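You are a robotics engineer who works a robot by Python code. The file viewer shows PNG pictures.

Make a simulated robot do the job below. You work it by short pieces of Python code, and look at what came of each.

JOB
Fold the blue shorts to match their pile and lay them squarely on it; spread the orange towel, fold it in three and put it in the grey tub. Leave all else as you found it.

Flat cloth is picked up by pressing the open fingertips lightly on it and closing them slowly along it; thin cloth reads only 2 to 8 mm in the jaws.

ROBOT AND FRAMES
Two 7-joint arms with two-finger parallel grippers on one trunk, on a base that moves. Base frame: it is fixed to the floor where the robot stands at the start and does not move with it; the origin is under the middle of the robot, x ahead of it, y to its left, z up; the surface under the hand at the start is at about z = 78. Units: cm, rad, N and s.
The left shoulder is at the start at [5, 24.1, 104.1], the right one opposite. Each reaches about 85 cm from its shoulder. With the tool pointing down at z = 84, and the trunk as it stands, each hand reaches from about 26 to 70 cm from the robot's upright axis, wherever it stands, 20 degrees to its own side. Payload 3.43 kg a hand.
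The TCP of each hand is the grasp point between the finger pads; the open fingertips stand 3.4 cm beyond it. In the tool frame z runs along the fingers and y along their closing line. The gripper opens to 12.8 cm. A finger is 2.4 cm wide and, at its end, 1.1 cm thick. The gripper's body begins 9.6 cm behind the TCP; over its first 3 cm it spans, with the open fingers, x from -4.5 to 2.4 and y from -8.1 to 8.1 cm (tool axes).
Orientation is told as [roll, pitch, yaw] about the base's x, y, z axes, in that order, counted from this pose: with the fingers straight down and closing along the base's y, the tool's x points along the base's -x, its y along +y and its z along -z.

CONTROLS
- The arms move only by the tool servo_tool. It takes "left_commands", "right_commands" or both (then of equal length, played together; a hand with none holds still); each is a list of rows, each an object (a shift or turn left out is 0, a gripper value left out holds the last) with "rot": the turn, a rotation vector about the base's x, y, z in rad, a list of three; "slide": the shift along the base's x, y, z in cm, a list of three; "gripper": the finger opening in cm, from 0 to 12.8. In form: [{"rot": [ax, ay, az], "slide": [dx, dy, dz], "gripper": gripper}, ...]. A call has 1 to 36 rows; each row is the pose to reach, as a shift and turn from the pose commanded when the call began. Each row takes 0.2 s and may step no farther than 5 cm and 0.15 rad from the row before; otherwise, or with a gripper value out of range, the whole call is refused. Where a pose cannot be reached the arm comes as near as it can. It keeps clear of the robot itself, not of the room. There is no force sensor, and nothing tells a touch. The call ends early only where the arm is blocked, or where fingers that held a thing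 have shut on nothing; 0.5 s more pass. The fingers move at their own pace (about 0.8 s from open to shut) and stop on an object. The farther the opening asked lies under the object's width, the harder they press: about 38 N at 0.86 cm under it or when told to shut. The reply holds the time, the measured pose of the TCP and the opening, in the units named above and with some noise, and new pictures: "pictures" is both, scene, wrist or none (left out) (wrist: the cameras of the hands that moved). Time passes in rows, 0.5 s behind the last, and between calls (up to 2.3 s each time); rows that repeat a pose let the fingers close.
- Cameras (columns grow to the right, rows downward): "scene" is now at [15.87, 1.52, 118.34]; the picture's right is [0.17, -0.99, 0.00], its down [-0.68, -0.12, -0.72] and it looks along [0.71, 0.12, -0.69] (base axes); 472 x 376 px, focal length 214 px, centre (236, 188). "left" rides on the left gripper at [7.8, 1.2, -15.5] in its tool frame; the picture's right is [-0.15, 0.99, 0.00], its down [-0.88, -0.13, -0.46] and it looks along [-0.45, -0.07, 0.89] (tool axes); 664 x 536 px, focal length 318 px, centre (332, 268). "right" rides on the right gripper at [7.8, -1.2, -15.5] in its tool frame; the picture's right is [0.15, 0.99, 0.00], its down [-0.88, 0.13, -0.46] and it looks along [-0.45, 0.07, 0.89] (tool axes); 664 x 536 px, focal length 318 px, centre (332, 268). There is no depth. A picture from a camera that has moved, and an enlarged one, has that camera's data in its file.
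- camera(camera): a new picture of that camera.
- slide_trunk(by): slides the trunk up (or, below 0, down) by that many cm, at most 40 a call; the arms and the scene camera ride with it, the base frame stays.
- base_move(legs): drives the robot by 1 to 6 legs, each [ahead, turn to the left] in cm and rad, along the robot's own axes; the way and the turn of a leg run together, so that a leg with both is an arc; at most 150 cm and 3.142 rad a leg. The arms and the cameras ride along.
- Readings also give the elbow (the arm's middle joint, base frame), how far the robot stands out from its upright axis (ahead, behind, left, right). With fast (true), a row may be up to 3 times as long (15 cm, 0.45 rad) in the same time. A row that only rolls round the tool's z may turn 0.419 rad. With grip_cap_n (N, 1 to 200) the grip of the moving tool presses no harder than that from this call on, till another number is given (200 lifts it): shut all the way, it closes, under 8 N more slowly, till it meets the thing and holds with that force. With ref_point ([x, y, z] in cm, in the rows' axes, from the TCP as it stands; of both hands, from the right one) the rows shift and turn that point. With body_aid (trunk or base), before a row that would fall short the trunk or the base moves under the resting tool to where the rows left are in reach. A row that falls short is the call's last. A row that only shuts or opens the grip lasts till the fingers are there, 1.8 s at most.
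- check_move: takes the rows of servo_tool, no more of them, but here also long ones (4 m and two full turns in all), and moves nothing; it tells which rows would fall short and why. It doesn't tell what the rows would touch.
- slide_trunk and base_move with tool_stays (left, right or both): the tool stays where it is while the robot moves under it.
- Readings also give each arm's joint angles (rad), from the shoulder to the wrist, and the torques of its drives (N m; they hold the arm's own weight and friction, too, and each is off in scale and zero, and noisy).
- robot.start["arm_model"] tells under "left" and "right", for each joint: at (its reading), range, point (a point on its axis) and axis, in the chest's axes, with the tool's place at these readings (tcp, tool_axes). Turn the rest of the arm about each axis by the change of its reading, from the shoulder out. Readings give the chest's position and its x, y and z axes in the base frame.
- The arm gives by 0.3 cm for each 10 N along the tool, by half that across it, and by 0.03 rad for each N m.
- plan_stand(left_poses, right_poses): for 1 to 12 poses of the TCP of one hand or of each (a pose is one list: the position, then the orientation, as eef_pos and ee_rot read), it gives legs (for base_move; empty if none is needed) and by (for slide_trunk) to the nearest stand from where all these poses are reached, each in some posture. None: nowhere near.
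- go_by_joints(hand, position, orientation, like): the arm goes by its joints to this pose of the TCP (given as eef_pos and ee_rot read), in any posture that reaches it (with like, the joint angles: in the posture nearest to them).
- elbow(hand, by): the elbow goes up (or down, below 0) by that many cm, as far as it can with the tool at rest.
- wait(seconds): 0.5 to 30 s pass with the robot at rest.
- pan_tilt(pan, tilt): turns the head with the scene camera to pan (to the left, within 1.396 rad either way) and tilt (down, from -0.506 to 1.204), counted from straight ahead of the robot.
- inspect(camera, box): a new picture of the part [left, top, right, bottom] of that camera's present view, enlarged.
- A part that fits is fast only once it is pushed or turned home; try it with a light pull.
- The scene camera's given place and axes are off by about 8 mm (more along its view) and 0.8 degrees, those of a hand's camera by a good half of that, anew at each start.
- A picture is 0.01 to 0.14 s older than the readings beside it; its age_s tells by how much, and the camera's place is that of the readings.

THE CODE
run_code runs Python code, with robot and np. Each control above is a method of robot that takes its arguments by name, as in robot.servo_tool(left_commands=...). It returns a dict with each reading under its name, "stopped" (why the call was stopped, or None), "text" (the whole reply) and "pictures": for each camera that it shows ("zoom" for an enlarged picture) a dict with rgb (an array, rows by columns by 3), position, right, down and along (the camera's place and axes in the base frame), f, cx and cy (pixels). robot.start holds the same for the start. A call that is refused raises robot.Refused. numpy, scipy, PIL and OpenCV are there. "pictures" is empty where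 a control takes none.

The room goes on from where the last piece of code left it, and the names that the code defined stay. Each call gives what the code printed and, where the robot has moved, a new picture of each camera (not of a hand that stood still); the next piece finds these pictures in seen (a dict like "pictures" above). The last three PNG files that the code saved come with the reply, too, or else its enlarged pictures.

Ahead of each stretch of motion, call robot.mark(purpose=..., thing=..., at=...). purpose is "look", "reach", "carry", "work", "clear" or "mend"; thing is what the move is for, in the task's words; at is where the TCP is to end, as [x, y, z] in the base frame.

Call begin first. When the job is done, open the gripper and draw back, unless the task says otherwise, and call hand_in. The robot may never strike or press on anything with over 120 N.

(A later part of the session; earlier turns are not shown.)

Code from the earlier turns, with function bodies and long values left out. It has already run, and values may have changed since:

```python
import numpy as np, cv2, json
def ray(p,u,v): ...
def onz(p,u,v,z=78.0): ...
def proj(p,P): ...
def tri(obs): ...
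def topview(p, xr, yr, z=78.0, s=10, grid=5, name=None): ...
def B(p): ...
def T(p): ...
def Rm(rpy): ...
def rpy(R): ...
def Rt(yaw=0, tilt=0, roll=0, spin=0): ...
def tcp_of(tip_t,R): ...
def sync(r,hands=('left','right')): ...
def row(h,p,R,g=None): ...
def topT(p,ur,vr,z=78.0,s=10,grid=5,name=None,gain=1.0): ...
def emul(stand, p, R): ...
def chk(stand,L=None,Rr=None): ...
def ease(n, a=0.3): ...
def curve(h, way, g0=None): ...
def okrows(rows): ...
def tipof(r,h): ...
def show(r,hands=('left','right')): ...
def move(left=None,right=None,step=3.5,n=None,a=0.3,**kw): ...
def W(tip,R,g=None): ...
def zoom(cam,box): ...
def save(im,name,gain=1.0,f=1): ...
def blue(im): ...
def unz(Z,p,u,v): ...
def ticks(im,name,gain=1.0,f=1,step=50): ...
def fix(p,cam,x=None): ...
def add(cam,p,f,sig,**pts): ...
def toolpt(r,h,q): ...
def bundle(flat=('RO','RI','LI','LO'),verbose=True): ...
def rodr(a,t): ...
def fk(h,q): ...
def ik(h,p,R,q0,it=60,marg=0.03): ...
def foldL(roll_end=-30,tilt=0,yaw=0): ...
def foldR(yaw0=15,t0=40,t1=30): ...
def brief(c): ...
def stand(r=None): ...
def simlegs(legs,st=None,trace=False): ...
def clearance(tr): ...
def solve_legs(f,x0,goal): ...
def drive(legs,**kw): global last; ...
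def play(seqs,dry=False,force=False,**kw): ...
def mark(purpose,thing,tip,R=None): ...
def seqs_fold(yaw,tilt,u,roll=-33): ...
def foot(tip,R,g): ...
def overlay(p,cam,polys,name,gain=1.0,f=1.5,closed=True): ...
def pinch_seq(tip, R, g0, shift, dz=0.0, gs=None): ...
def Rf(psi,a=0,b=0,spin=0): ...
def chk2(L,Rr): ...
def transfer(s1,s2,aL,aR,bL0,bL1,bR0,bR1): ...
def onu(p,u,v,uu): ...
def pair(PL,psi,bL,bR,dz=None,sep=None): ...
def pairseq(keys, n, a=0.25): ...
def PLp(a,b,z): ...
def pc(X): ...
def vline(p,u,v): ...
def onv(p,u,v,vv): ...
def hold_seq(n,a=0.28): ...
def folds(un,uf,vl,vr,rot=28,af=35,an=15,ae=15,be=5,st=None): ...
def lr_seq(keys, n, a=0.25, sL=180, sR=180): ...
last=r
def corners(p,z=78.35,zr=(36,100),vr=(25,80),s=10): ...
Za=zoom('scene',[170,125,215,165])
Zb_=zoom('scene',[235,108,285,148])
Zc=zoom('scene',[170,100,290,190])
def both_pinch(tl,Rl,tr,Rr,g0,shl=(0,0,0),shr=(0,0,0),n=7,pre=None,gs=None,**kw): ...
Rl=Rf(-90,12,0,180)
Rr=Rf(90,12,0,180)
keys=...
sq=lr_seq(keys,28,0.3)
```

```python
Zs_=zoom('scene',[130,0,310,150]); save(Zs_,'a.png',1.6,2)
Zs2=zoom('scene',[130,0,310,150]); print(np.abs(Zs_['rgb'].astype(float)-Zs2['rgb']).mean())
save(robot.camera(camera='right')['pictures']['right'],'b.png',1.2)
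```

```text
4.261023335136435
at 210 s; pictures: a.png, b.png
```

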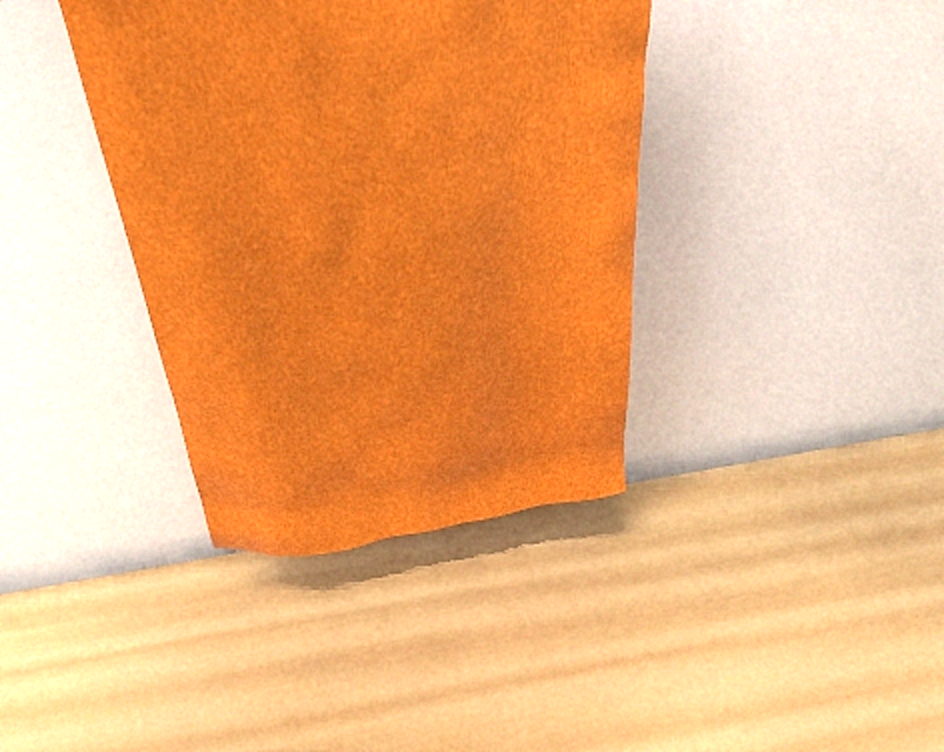

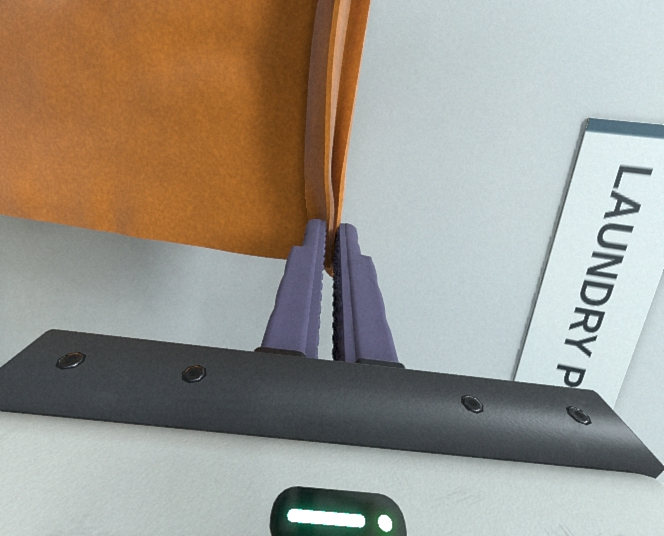

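```python
q=fix(Zs_,'scene')
for uu in (96,98,100): 
    A_,B_=onu(q,213/2,547/2,uu),onu(q,625/2,492/2,uu); print(np.round(A_,1),np.round(B_,1),np.round(onu(q,300/2,557/2,uu),1))
keys=[[98,53.1,124,12.5,15,78,0],[99.6,53.1,122.8,12.5,15,78,0],[99.3,53.1,121.4,12.5,15,78,0],[95,53.1,119.9,12.5,15,75,0],[89.5,53.1,117.6,12.5,15,70,0],[85,53.1,113.8,12.5,15,64,0]]
sq=lr_seq(keys,14,0.25)
mark('mend','orange towel: spread the tucked far edge',[49.4,65.6,79],Rf(-90,12,6,180))
r=play(sq,pictures='none')
Zs_=zoom('scene',[150,50,290,160]); save(Zs_,'a.png',1.6,2)
```

```text
[96.  67.3 85.6] [96.  39.5 84.3] [96.  62.1 83.8]
[98.  67.3 84.4] [98.  38.7 83.1] [98.  61.9 82.6]
[100.   67.3  83.2] [100.   37.8  81.8] [100.   61.8  81.3]
left tip(T) [ 84.99  65.59 113.78] err [-0.   -0.02 -0.02] rerr 0.004 gap 0.7 q [1.955, 0.29, -1.576, 1.555, -2.215, 1.108, -0.246] tau [17.64, 1.44, 6.22, -2.46, -1.26, -0.31, -0.03] elb [ 51. 101. 121.]
right tip(T) [ 84.94  40.62 113.8 ] err [-0.06  0.03  0.  ] rerr 0.002 gap 0.67 q [1.847, 1.119, -1.433, 1.723, -1.813, 0.871, -1.002] tau [13.07, -1.61, 8.44, -2.16, -0.12, -0.98, 0.05] elb [ 38.  18. 114.]
t 214.4 chest z 109.97 {}
at 215 s; pictures: scene, right, left, a.png
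```

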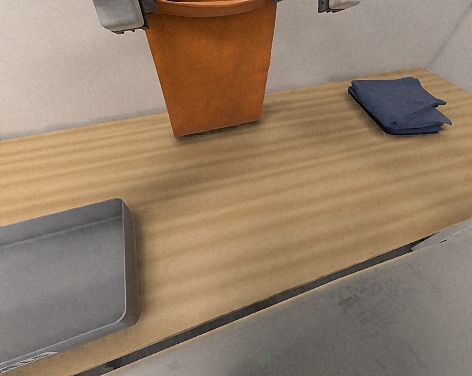

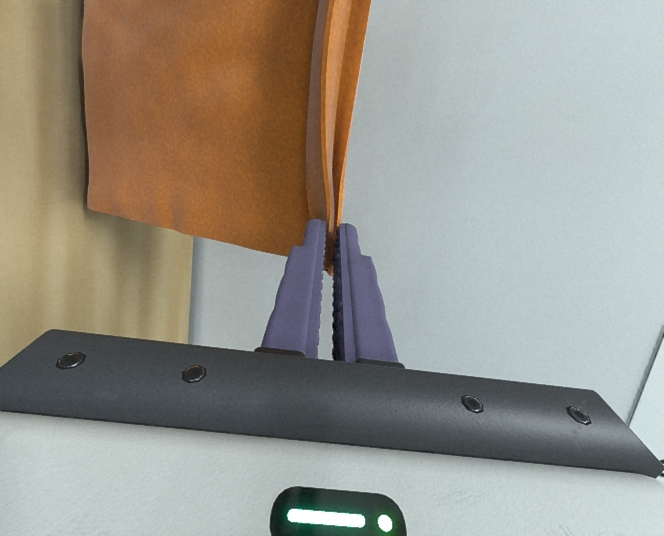

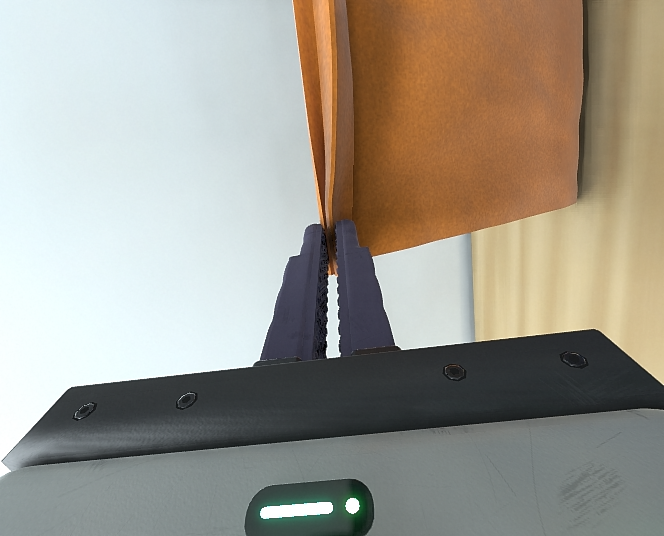

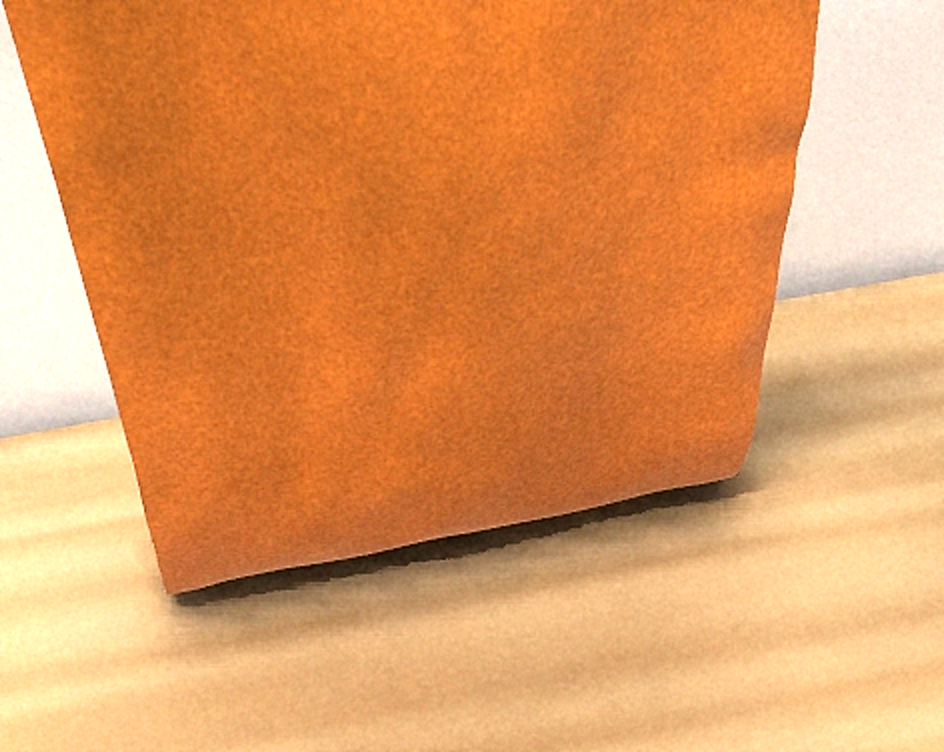

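```python
q=fix(Zs_,'scene'); print([np.round(T(onz(q,u/2,v/2,78.6)),1) for u,v in [(170,595),(738,476)]])
keys=[[85,53.1,113.8,12.5,15,64,0],[70,53.1,99,12.5,14,40,0],[56,53.1,85.3,12.5,13,16,0],[49.2,53.1,79.3,12.5,12,7,0]]
sq=lr_seq(keys,20,0.3)
mark('mend','orange towel: spread the tucked far edge',[49.2,65.6,79.3],Rf(-90,12,7,180))
r=play(sq,pictures='both')
Zc=zoom('scene',[160,95,290,195]); save(Zc,'c.png',1.6,2); print(corners(fix(Zc,'scene'))[0])
```

```text
[array([90.6, 67.5, 78.6]), array([90.9, 37.8, 78.6])]
left tip(T) [49.19 65.59 79.34] err [-0.01 -0.01  0.04] rerr 0.004 gap 0.7 q [1.55, 0.272, -1.71, 2.162, -1.855, 1.306, 0.342] tau [12.67, 0.59, 5.11, 1.06, 0.15, -0.1, -0.08] elb [ 54. 100. 109.]
right tip(T) [49.24 40.57 79.46] err [ 0.02 -0.03  0.16] rerr 0.004 gap 0.67 q [1.443, 1.599, -1.63, 2.421, -1.658, 1.206, -0.764] tau [3.53, 0.96, 4.79, 1.05, 0.31, 0.44, 0.15] elb [ 25.  14. 110.]
t 219.3 chest z 109.94 {}
{'NL': array([65.6, 66.1]), 'NR': array([57.9, 43. ]), 'FL': array([91.8, 67.3]), 'FR': array([90.9, 37.9])}
at 219 s; pictures: scene, right, left, c.png
```

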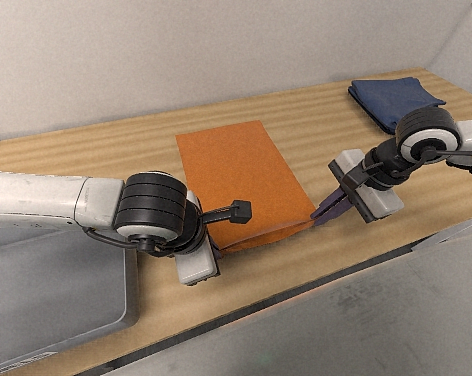

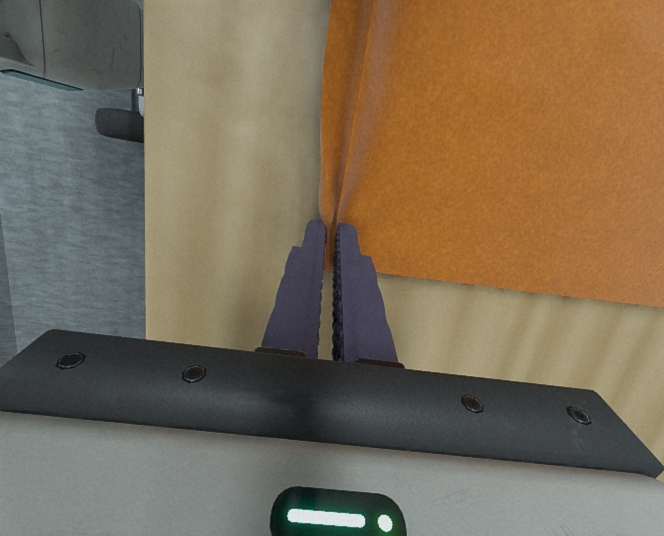

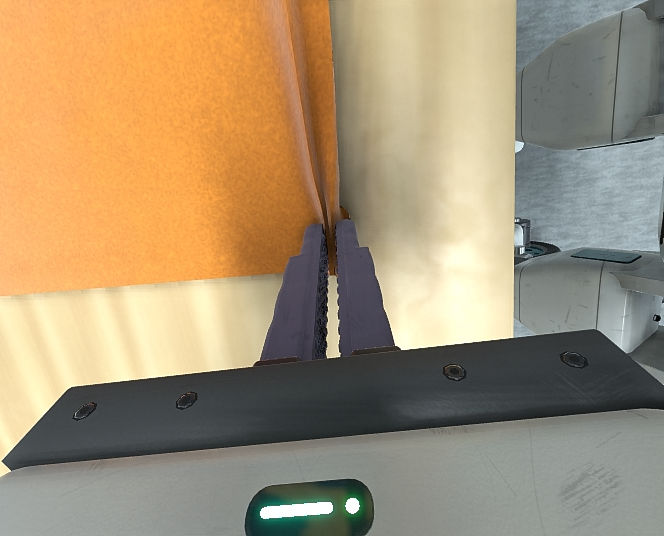

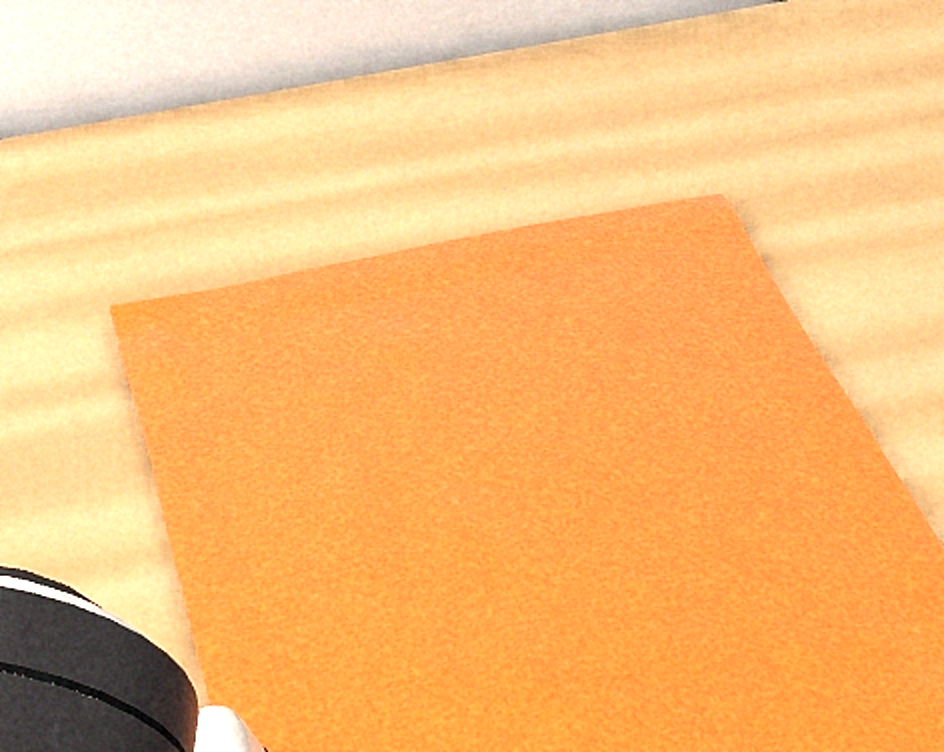

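```python
seqL=[];seqR=[]
rows_=[(49.2,78.9,None,4),(49.2,78.45,None,0)]+[(49.2-(g-0.7)/2,78.45,g,0) for g in (1.6,2.4,3.2,4.0,4.8,5.6,6.4)]+[(46.3,78.8,6.5,0),(46.2,80,6.5,0),(46.1,81.8,6.5,0),(46.1,83,6.5,0),(46.1,83.4,6.5,0)]
for u,z,g,bb in rows_:
    Rl=Rf(-90,12,bb,180); Rr=Rf(90,12,-bb,180)
    seqL.append((tcp_of([u,65.6,z],Rl),Rl,g if g else 0)); seqR.append((tcp_of([u,40.6,z],Rr),Rr,g if g else 0))
mark('clear','orange towel',[46.1,65.6,83.4],Rl)
r=play({'left':seqL,'right':seqR},pictures='both')
```

```text
left tip(T) [46.11 65.61 83.4 ] err [0.01 0.01 0.  ] rerr 0.003 gap 6.41 q [1.587, 0.284, -1.588, 2.173, -1.634, 1.354, 0.328] tau [13.16, -0.17, 5.63, 0.07, -0.12, -0.32, -0.09] elb [ 54. 100. 110.]
right tip(T) [46.05 40.57 83.46] err [-0.05 -0.04  0.05] rerr 0.004 gap 6.35 q [1.499, 1.611, -1.504, 2.431, -1.428, 1.41, -0.759] tau [4.93, 0.88, 6.58, 0.38, 0.31, -0.24, 0.09] elb [ 24.  14. 110.]
t 222.6 chest z 109.93 {}
at 223 s; pictures: scene, right, left
```

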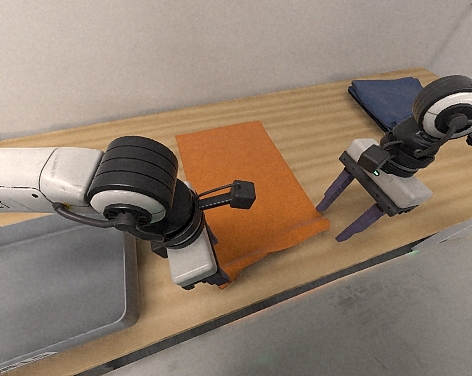

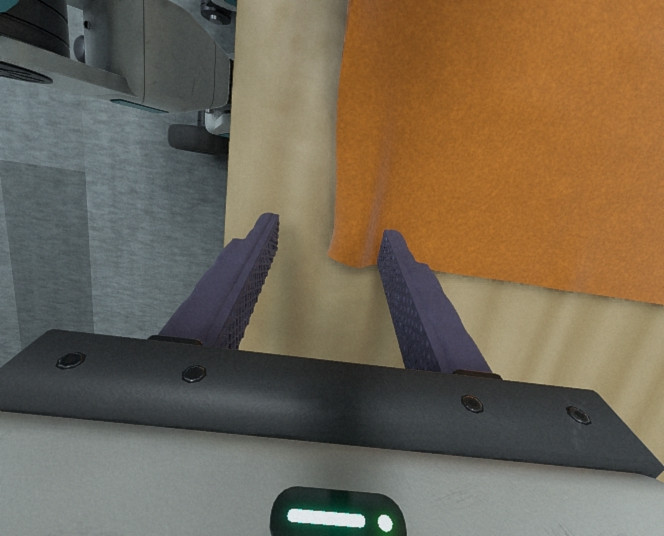

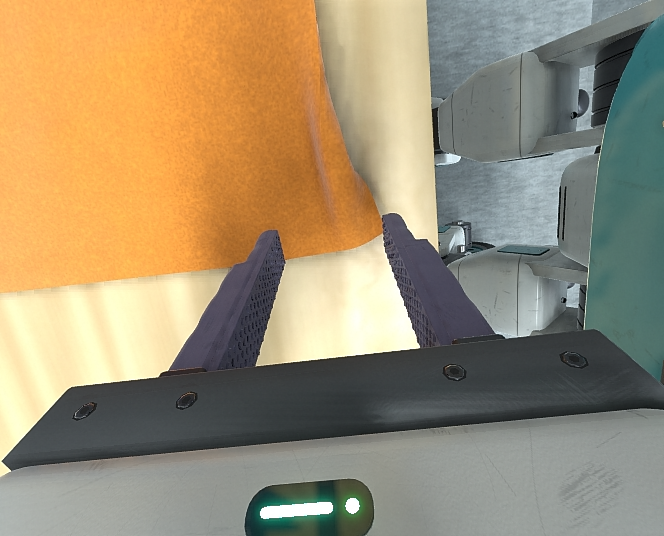

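```python
H16=dict(seen)
Zs_=zoom('scene',[160,110,350,300]); q=fix(Zs_,'scene'); print(corners(q))
topT(q,(36,98),(30,76),z=78.35,s=14,name='a.png',gain=1.5)
for h in ('left','right'): topT(fix(H16[h],h),(38,62),(33,73),z=78.35,s=20,name=h+'.png',gain=1.0 if h=='left' else 1.3)
```

```text
({'NL': array([42.3, 66.5]), 'NR': array([46.9, 38.2]), 'FL': array([91.6, 67.2]), 'FR': array([90.7, 37.9])}, np.float64(1184.74))
at 223 s; pictures: a.png, left.png, right.png
```

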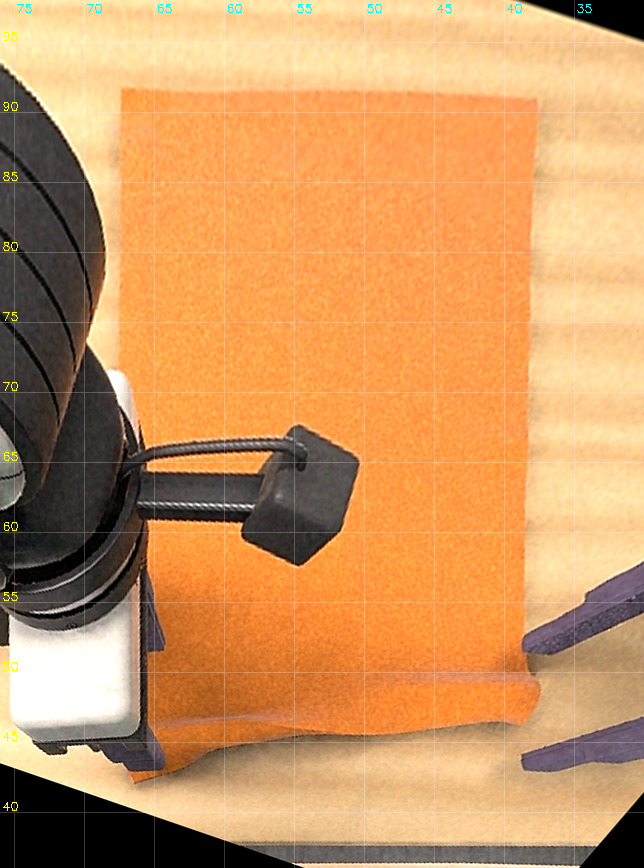

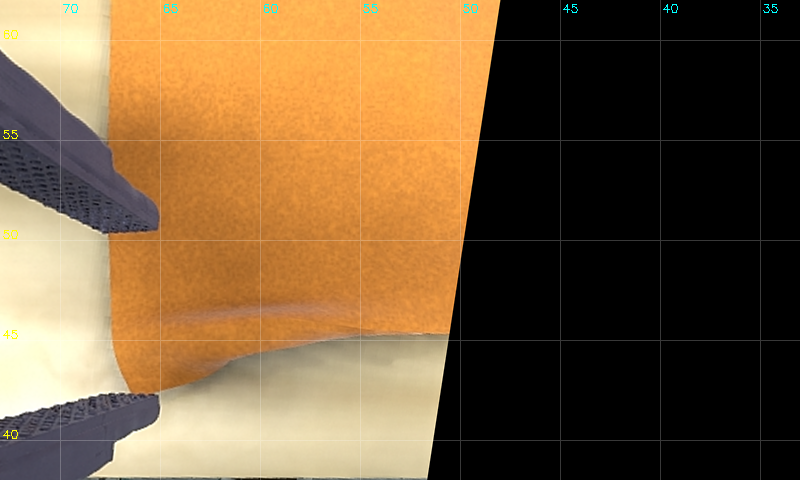

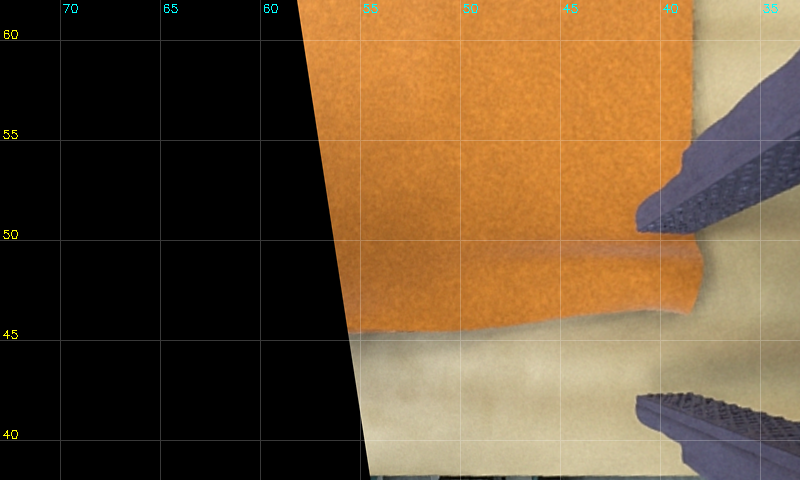

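```python
Za=zoom('scene',[280,200,345,255]); Zb_=zoom('scene',[210,215,335,300]); Zc=zoom('right',[300,170,440,290])
save(Za,'a.png',1.6,2); save(Zb_,'b.png',1.6,2); save(Zc,'c.png',1.3,1.4)
```

```text
at 223 s; pictures: a.png, b.png, c.png
```

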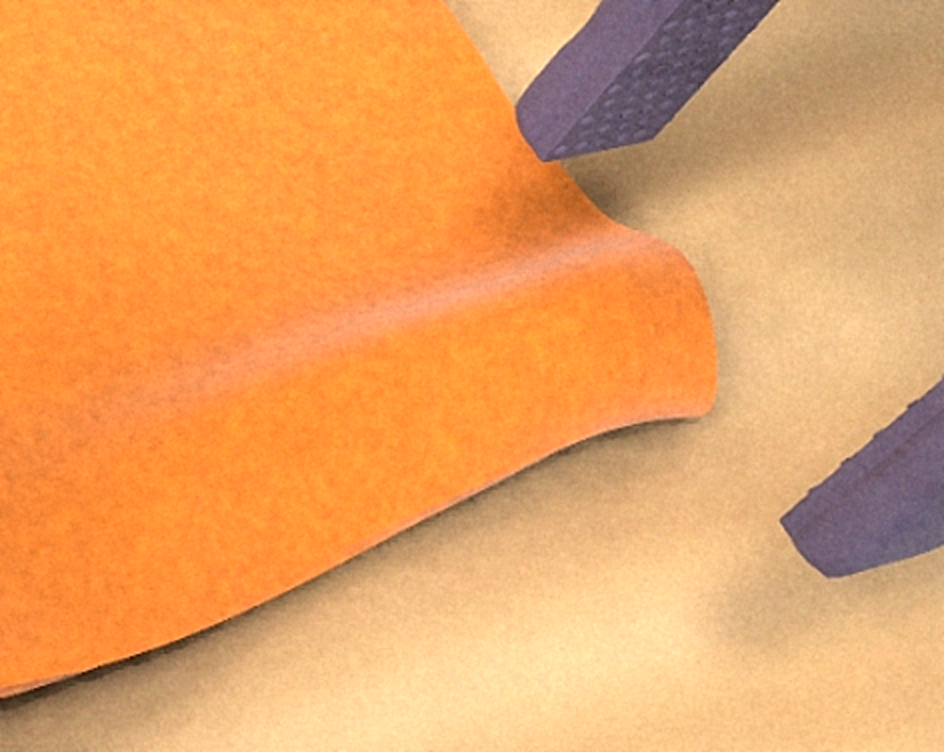

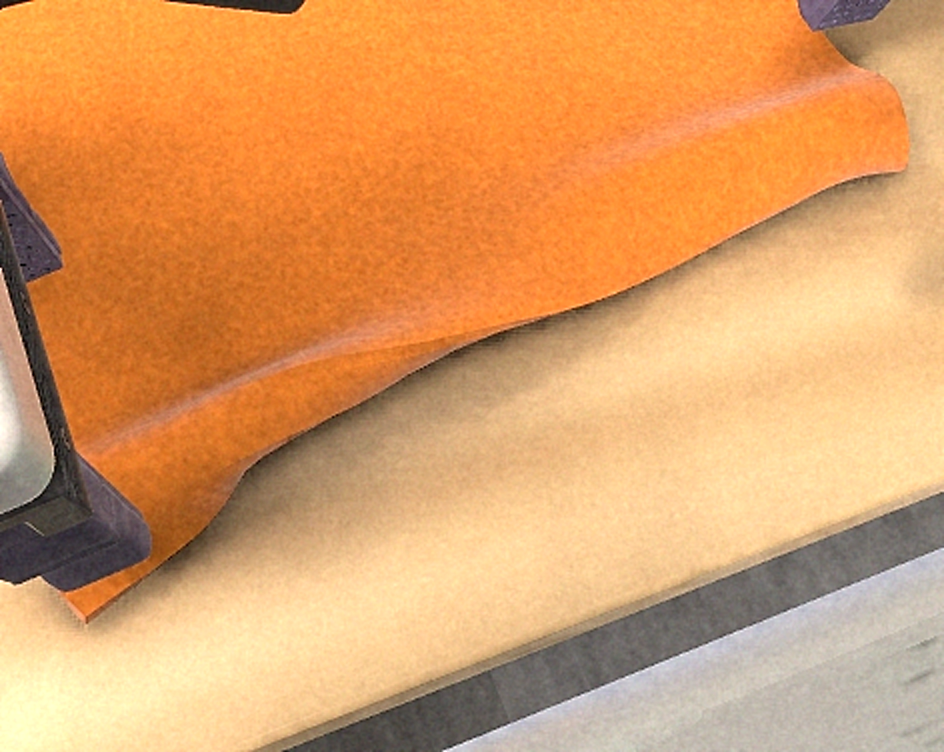

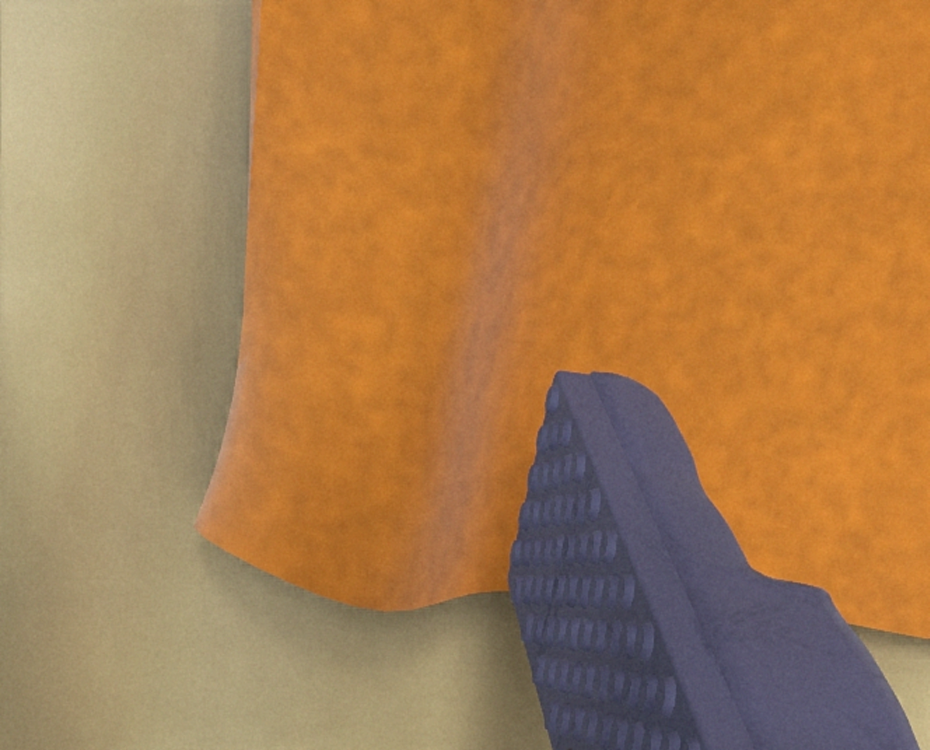

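```python
Rl=Rf(-90,12,0,180); Rr=Rf(90,12,0,180)
out={}
for h,v,R in (('left',65.6,Rl),('right',40.55,Rr)):
    t=np.array([51.7,v,78.3]); f,_=curve(h,[W(t+[-0.6,0,3.6],R,6.3),W(t,R,6.3)])
    s=[f(x) for x in ease(7,0.35)]+pinch_seq(t,R,6.3,[2.9,0,0],gs=[5.7,5.1,4.5,3.9,3.3,2.7,2.1,1.5,0])
    s+=[(tcp_of([54.6-1.2*x,v,78.3+8*x],R),R,0) for x in ease(6,0.4)]
    out[h]=s
mark('mend','orange towel: spread the curled near edge',[53.4,65.6,86.3],Rl)
r=play(out,pictures='both')
save(zoom('scene',[200,170,345,285]),'a.png',1.6,2)
```

```text
left tip(T) [53.4  65.54 86.31] err [ 0.   -0.05  0.  ] rerr 0.004 gap 0.97 q [1.63, 0.316, -1.543, 1.948, -1.511, 1.381, 0.059] tau [16.01, 0.33, 6.36, -0.29, 0.2, -0.1, -0.06] elb [ 53. 101. 112.]
right tip(T) [53.41 40.53 86.34] err [ 0.01 -0.03  0.03] rerr 0.004 gap 0.68 q [1.532, 1.393, -1.431, 2.173, -1.368, 1.508, -0.787] tau [8.05, -0.2, 6.99, -1.59, 0.2, -0.22, 0.0] elb [ 31.  15. 110.]
t 227.4 chest z 110.02 {}
at 228 s; pictures: scene, right, left, a.png
```

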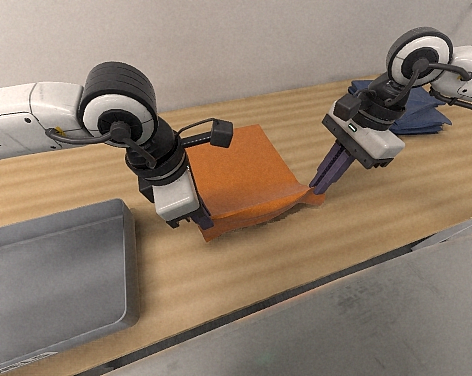

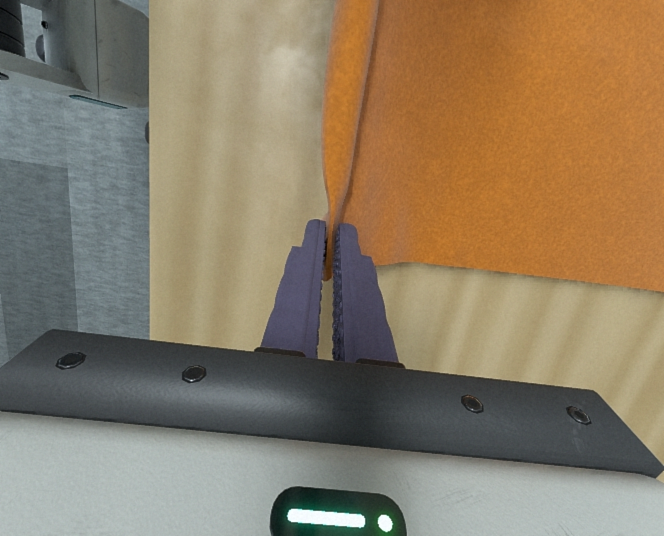

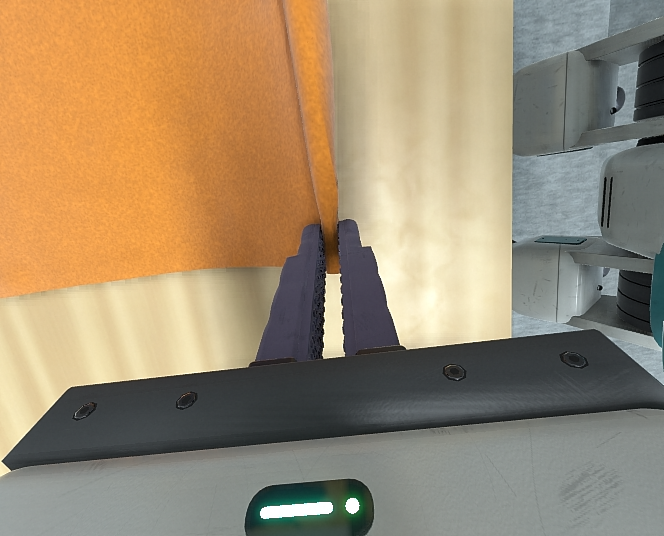

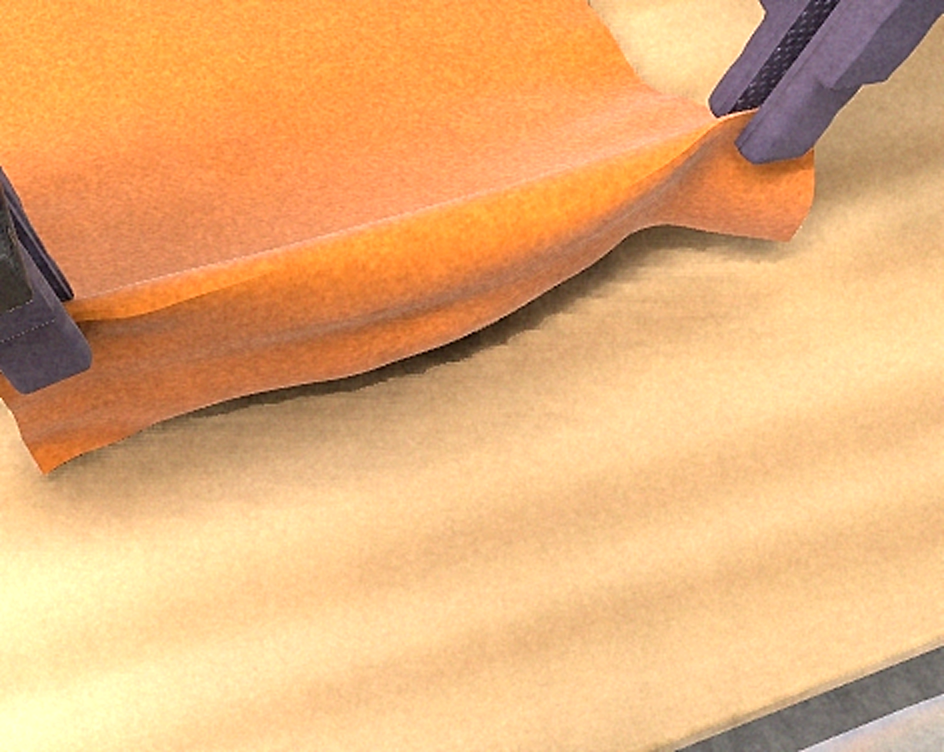

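```python
r=robot.camera(camera='scene')
print(r['text'][:1500])
```

```text
taken
at 229 s; pictures: none, as the robot has not moved
```

```python
ps={c:robot.camera(camera=c)['pictures'][c] for c in ('scene','left','right')}
save(zoom('scene',(100,60,400,330)),'a.png',1.2)
save(ps['left'],'b.png',1.2); save(ps['right'],'c.png',1.2)
```

```text
at 229 s; pictures: a.png, b.png, c.png
```

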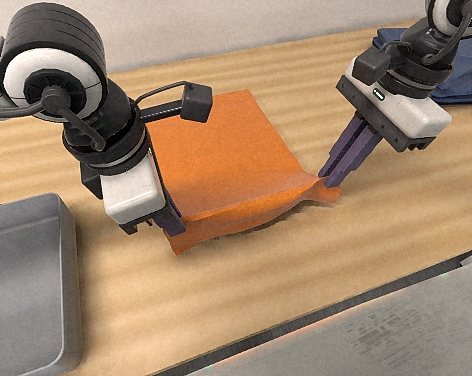

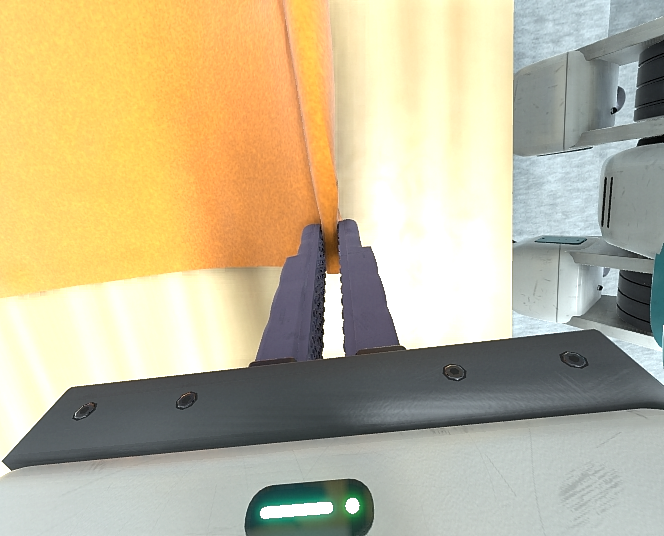

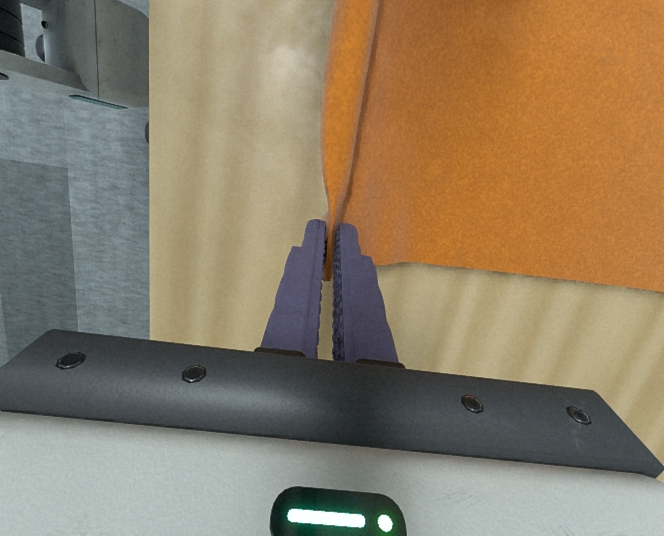

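```python
z=zoom('scene',(160,160,350,280)); save(z,'a.png',1.3,f=2)
zf=fix(z,'scene')
def rayT(p,px,py):
    d=np.array(p['along'])+(px-p['cx'])/p['f']*np.array(p['right'])+(py-p['cy'])/p['f']*np.array(p['down'])
    return T(p['position']),T(d)
print(z['rgb'].shape, T(zf['position']))
```

```text
(376, 472, 3) [ 32.26714444  67.35447715 123.85639754]
at 229 s; pictures: a.png
```

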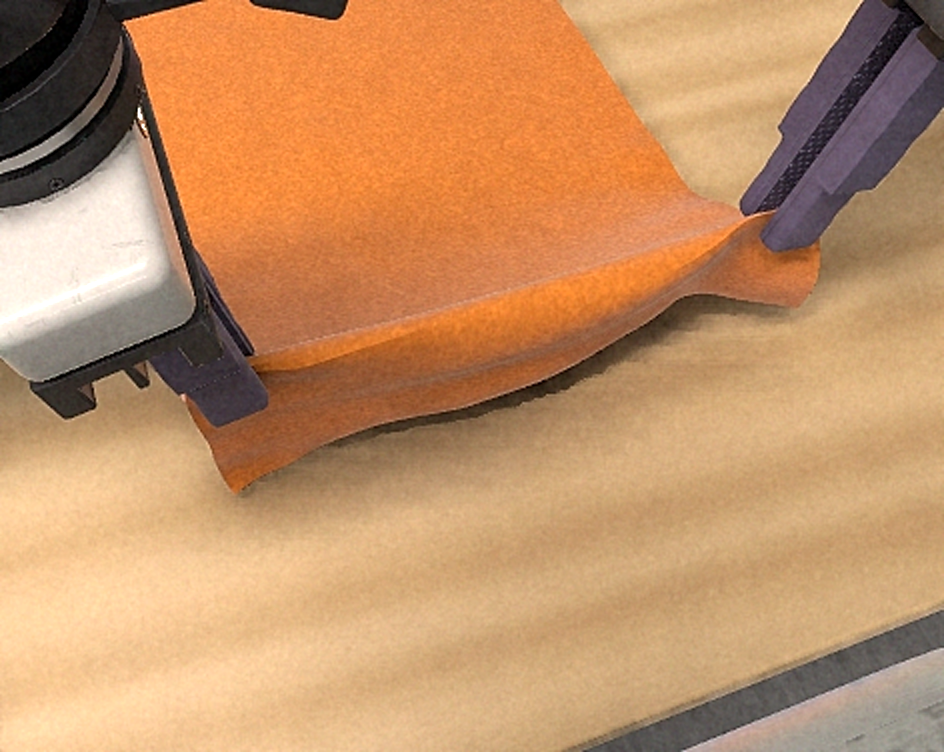

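```python
for nm,(x,y) in dict(cL=(240,490),a=(330,438),b=(440,412),mid=(520,385),c=(600,350),d=(690,293),cR=(800,305),ridge=(500,292),tipL=(235,420),tipR=(790,250)).items():
    print(nm,[np.round(T(onz(zf,x/2,y/2,zz)),1).tolist() for zz in (78.2,80,82,86)])
print(np.round(tipof(last,'left'),2),np.round(tipof(last,'right'),2))
```

```text
cL [[52.4, 66.4, 78.2], [51.6, 66.5, 80.0], [50.7, 66.5, 82.0], [49.0, 66.6, 86.0]]
a [[53.6, 61.8, 78.2], [52.7, 62.0, 80.0], [51.8, 62.3, 82.0], [49.9, 62.7, 86.0]]
b [[53.2, 56.4, 78.2], [52.3, 56.9, 80.0], [51.4, 57.4, 82.0], [49.6, 58.3, 86.0]]
mid [[53.3, 52.3, 78.2], [52.4, 52.8, 80.0], [51.5, 53.5, 82.0], [49.7, 54.8, 86.0]]
c [[53.8, 47.7, 78.2], [52.9, 48.5, 80.0], [52.0, 49.3, 82.0], [50.1, 51.1, 86.0]]
d [[55.3, 41.8, 78.2], [54.4, 42.8, 80.0], [53.4, 43.9, 82.0], [51.4, 46.1, 86.0]]
cR [[52.9, 36.8, 78.2], [52.1, 38.0, 80.0], [51.2, 39.3, 82.0], [49.3, 42.0, 86.0]]
ridge [[58.5, 51.1, 78.2], [57.5, 51.7, 80.0], [56.3, 52.4, 82.0], [54.0, 53.8, 86.0]]
tipL [[55.9, 65.8, 78.2], [54.9, 65.8, 80.0], [53.9, 65.9, 82.0], [51.8, 66.0, 86.0]]
tipR [[56.0, 35.4, 78.2], [55.1, 36.6, 80.0], [54.1, 38.0, 82.0], [52.0, 40.8, 86.0]]
[53.4  65.54 86.31] [53.41 40.53 86.34]
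at 229 s; pictures: none, as the robot has not moved
```

```python
vc=53.075; hs=12.525
keys=[[53.4,vc,86.3,hs,12,0,0],[55.3,vc,85.4,hs,12,0,0],[58.0,vc,83.4,hs,12,0,0],[60.0,vc,81.0,hs,12,0,0],[60.3,vc,79.3,hs,12,0,0],[58.5,vc,78.85,hs,12,0,0],[54.3,vc,78.8,hs,12,0,0]]
s=lr_seq(keys,16,0.2)
mark('mend','orange towel: lay its near hem flat',[54.3,65.6,78.8],Rf(-90,12,0,180))
r=play(s,pictures='both')
save(zoom('scene',(130,120,380,320)),'a.png',1.3,f=2)
```

```text
left tip(T) [54.46 65.53 79.07] err [ 0.15 -0.05  0.26] rerr 0.007 gap 0.97 q [1.496, 0.312, -1.646, 1.906, -1.679, 1.286, 0.024] tau [12.15, -0.59, 3.68, 1.57, 0.86, 0.04, -0.07] elb [ 53. 101. 108.]
right tip(T) [54.52 40.59 79.09] err [0.19 0.02 0.28] rerr 0.009 gap 0.68 q [1.414, 1.361, -1.564, 2.128, -1.522, 1.312, -0.827] tau [4.95, 1.43, 5.06, 1.51, 0.34, 0.38, 0.1] elb [ 32.  15. 109.]
t 233.1 chest z 110.14 {}
at 233 s; pictures: scene, right, left, a.png
```

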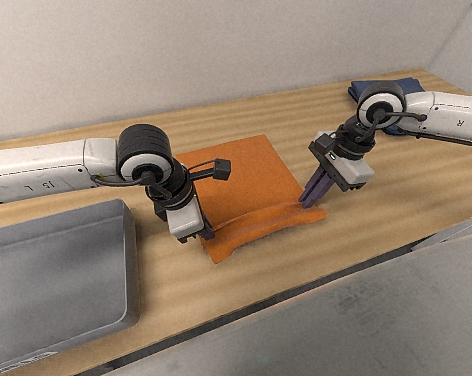

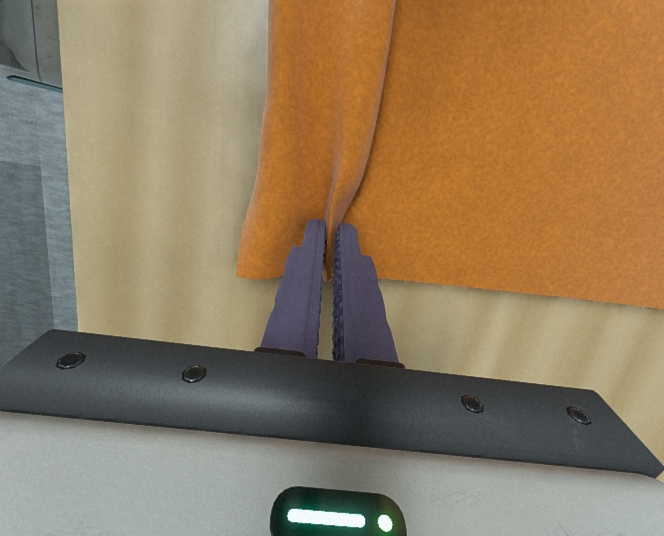

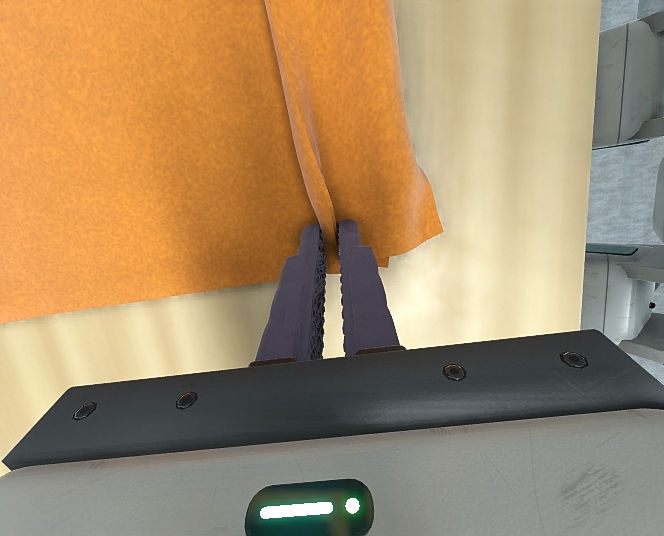

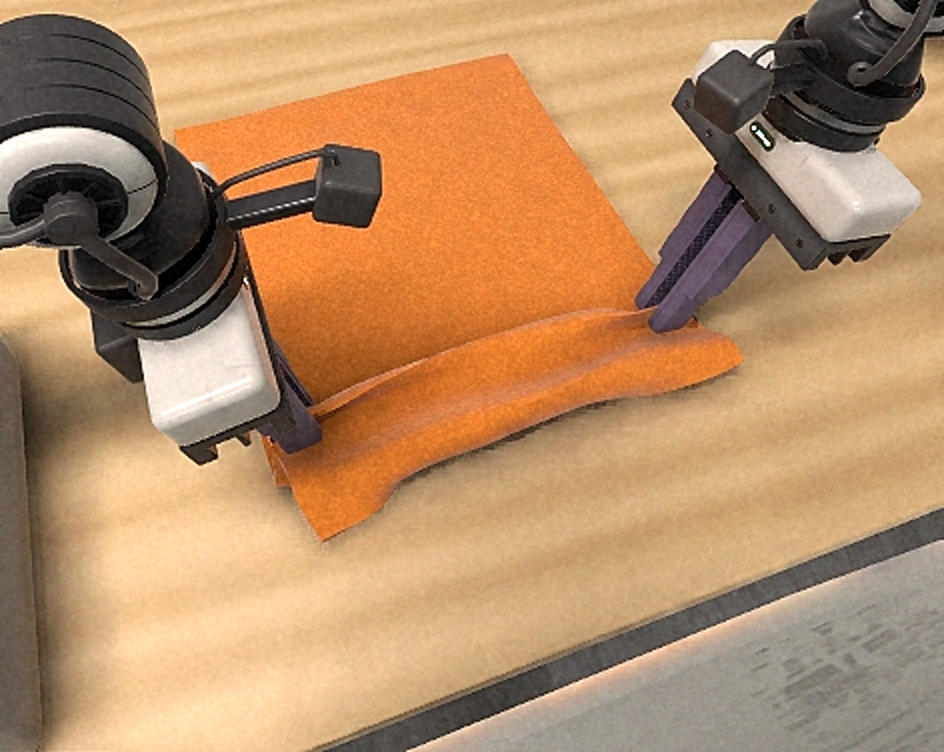

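```python
ps={c:robot.camera(camera=c)['pictures'][c] for c in ('scene','left','right')}
topT(fix(ps['scene'],'scene'),(38,98),(28,78),z=78.4,s=14,grid=5,name='a.png',gain=1.2)
zl=zoom('left',(250,0,500,300)); save(zl,'b.png',1.0,f=1.3)
zr=zoom('right',(180,0,430,300)); save(zr,'c.png',1.4,f=1.3)
```

```text
at 233 s; pictures: a.png, b.png, c.png
```

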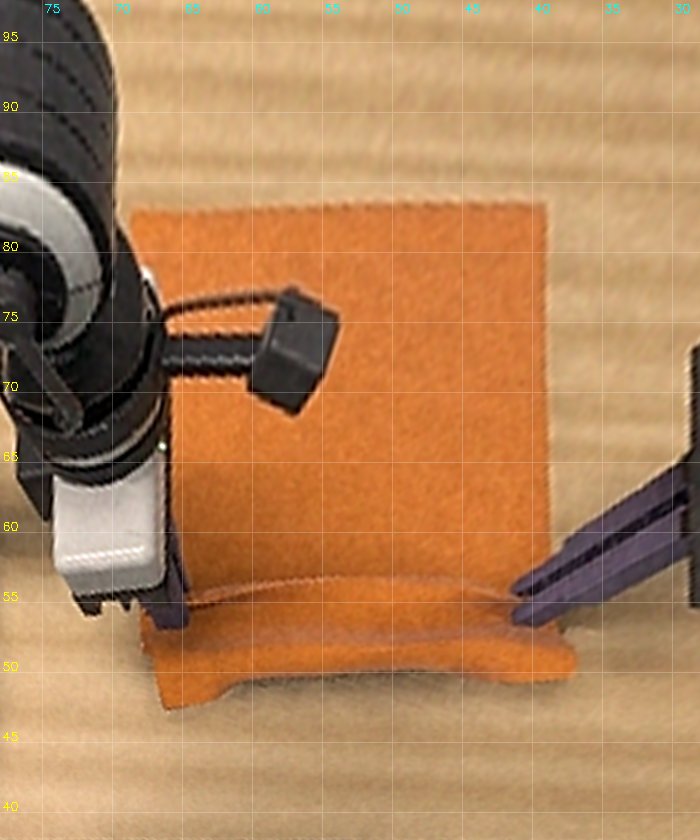

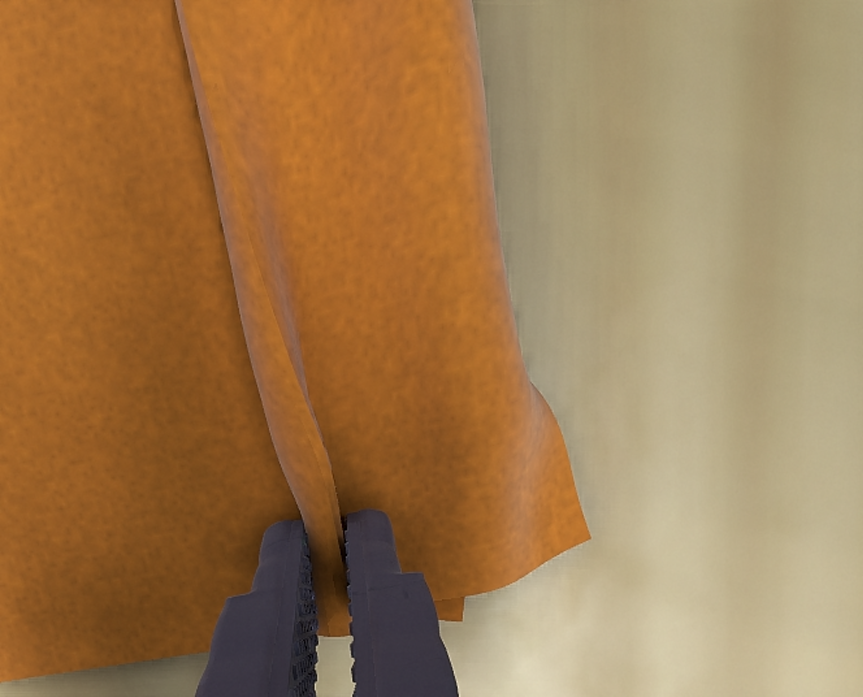

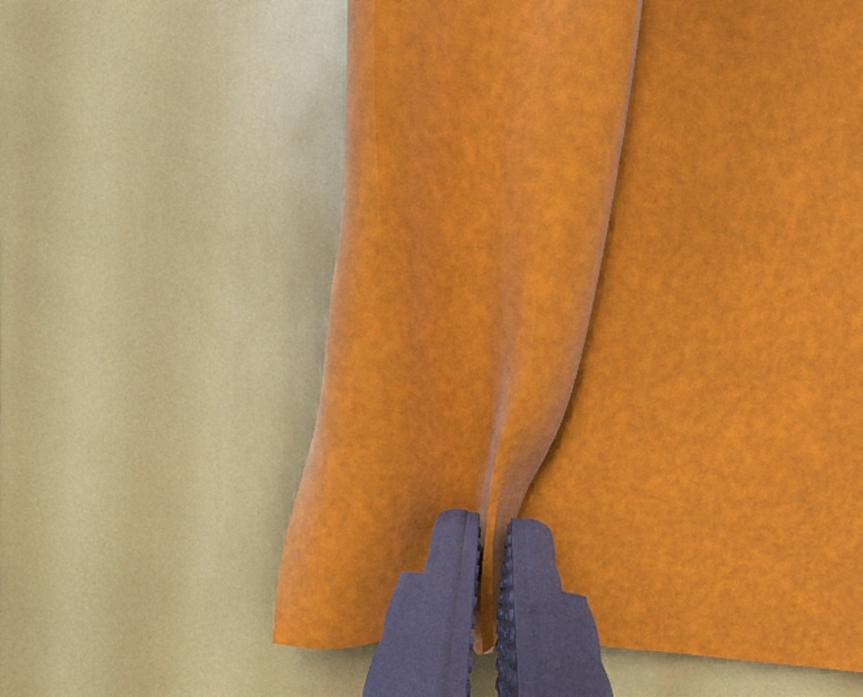

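```python
keys=[[54.3,vc,78.8,hs,12,0,0],[53.2,vc,79.9,hs,12,-3,0],[49.5,vc,80.4,hs,12,-12,0],[46.0,vc,80.0,hs,12,-15,0],[44.0,vc,79.3,hs,12,-15,0]]
s=lr_seq(keys,10,0.25)
play(s,dry=True)
print(last['text'])
```

```text
CHECK: OK
t: 233.1
left_eef_pos: [64.42, 56.61, 82.39]
left_ee_rot: [-0.004, 0.215, 1.405]
left_finger_gap: 0.97
left_joint angles: [1.496, 0.312, -1.646, 1.906, -1.679, 1.286, 0.024]
left_joint torques: [12.15, -0.59, 3.68, 1.57, 0.86, 0.04, -0.07]
left_elbow: [68.9, 91.3, 107.7]
right_eef_pos: [60.21, 30.55, 82.41]
right_ee_rot: [0.007, 0.215, -1.73]
right_finger_gap: 0.68
right_joint angles: [1.414, 1.361, -1.564, 2.128, -1.522, 1.312, -0.827]
right_joint torques: [4.95, 1.43, 5.06, 1.51, 0.34, 0.38, 0.1]
right_elbow: [33.7, 10.1, 108.8]
left joints allow a turn about the tool's z of: [2.967, -2.967]
right joints allow a turn about the tool's z of: [3.665, -2.094]
trunk travel left (down, up): [-27.1, 13.0]
robot x, y, heading: [29.17, 65.4, -0.164]
stands out: [43.0, 28.0, 37.0, 60.0]
chest position: [29.2, 65.59, 110.14]
chest axes: [[0.9872, -0.1593, 0.0004], [0.1593, 0.9872, -0.0004], [-0.0003, 0.0005, 1.0]]
head pan, tilt: [-0.349, 0.92]
at 233 s; pictures: scene
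```

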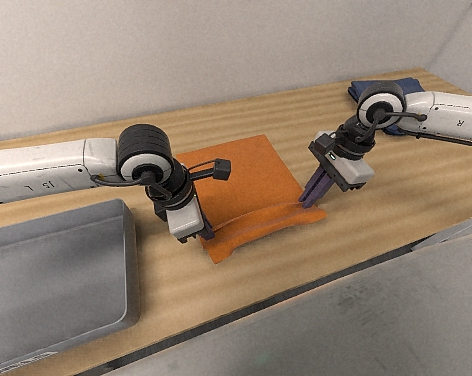

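```python
mark('mend','orange towel: pull the pleat out',[44.0,65.6,79.3],Rf(-90,12,-15,180))
r=play(s,pictures='both')
save(zoom('scene',(130,130,400,345)),'a.png',1.3,f=2)
topT(fix(seen['scene'] if False else r['pictures']['scene'],'scene'),(30,92),(28,78),z=78.4,s=14,grid=5,name='b.png',gain=1.2)
```

```text
left tip(T) [43.99 65.54 79.49] err [-0.01 -0.05  0.19] rerr 0.006 gap 0.97 q [1.449, 0.312, -1.625, 2.021, -1.484, 1.29, 0.129] tau [12.98, 0.2, 4.21, 1.98, 0.73, 0.23, -0.04] elb [ 53. 101. 106.]
right tip(T) [44.06 40.58 79.55] err [0.06 0.03 0.25] rerr 0.001 gap 0.7 q [1.379, 1.452, -1.557, 2.251, -1.365, 1.478, -0.771] tau [4.44, 1.32, 4.35, 0.51, 0.21, 0.63, 0.0] elb [ 29.  15. 109.]
t 235.5 chest z 110.01 {}
at 236 s; pictures: scene, right, left, a.png, b.png
```

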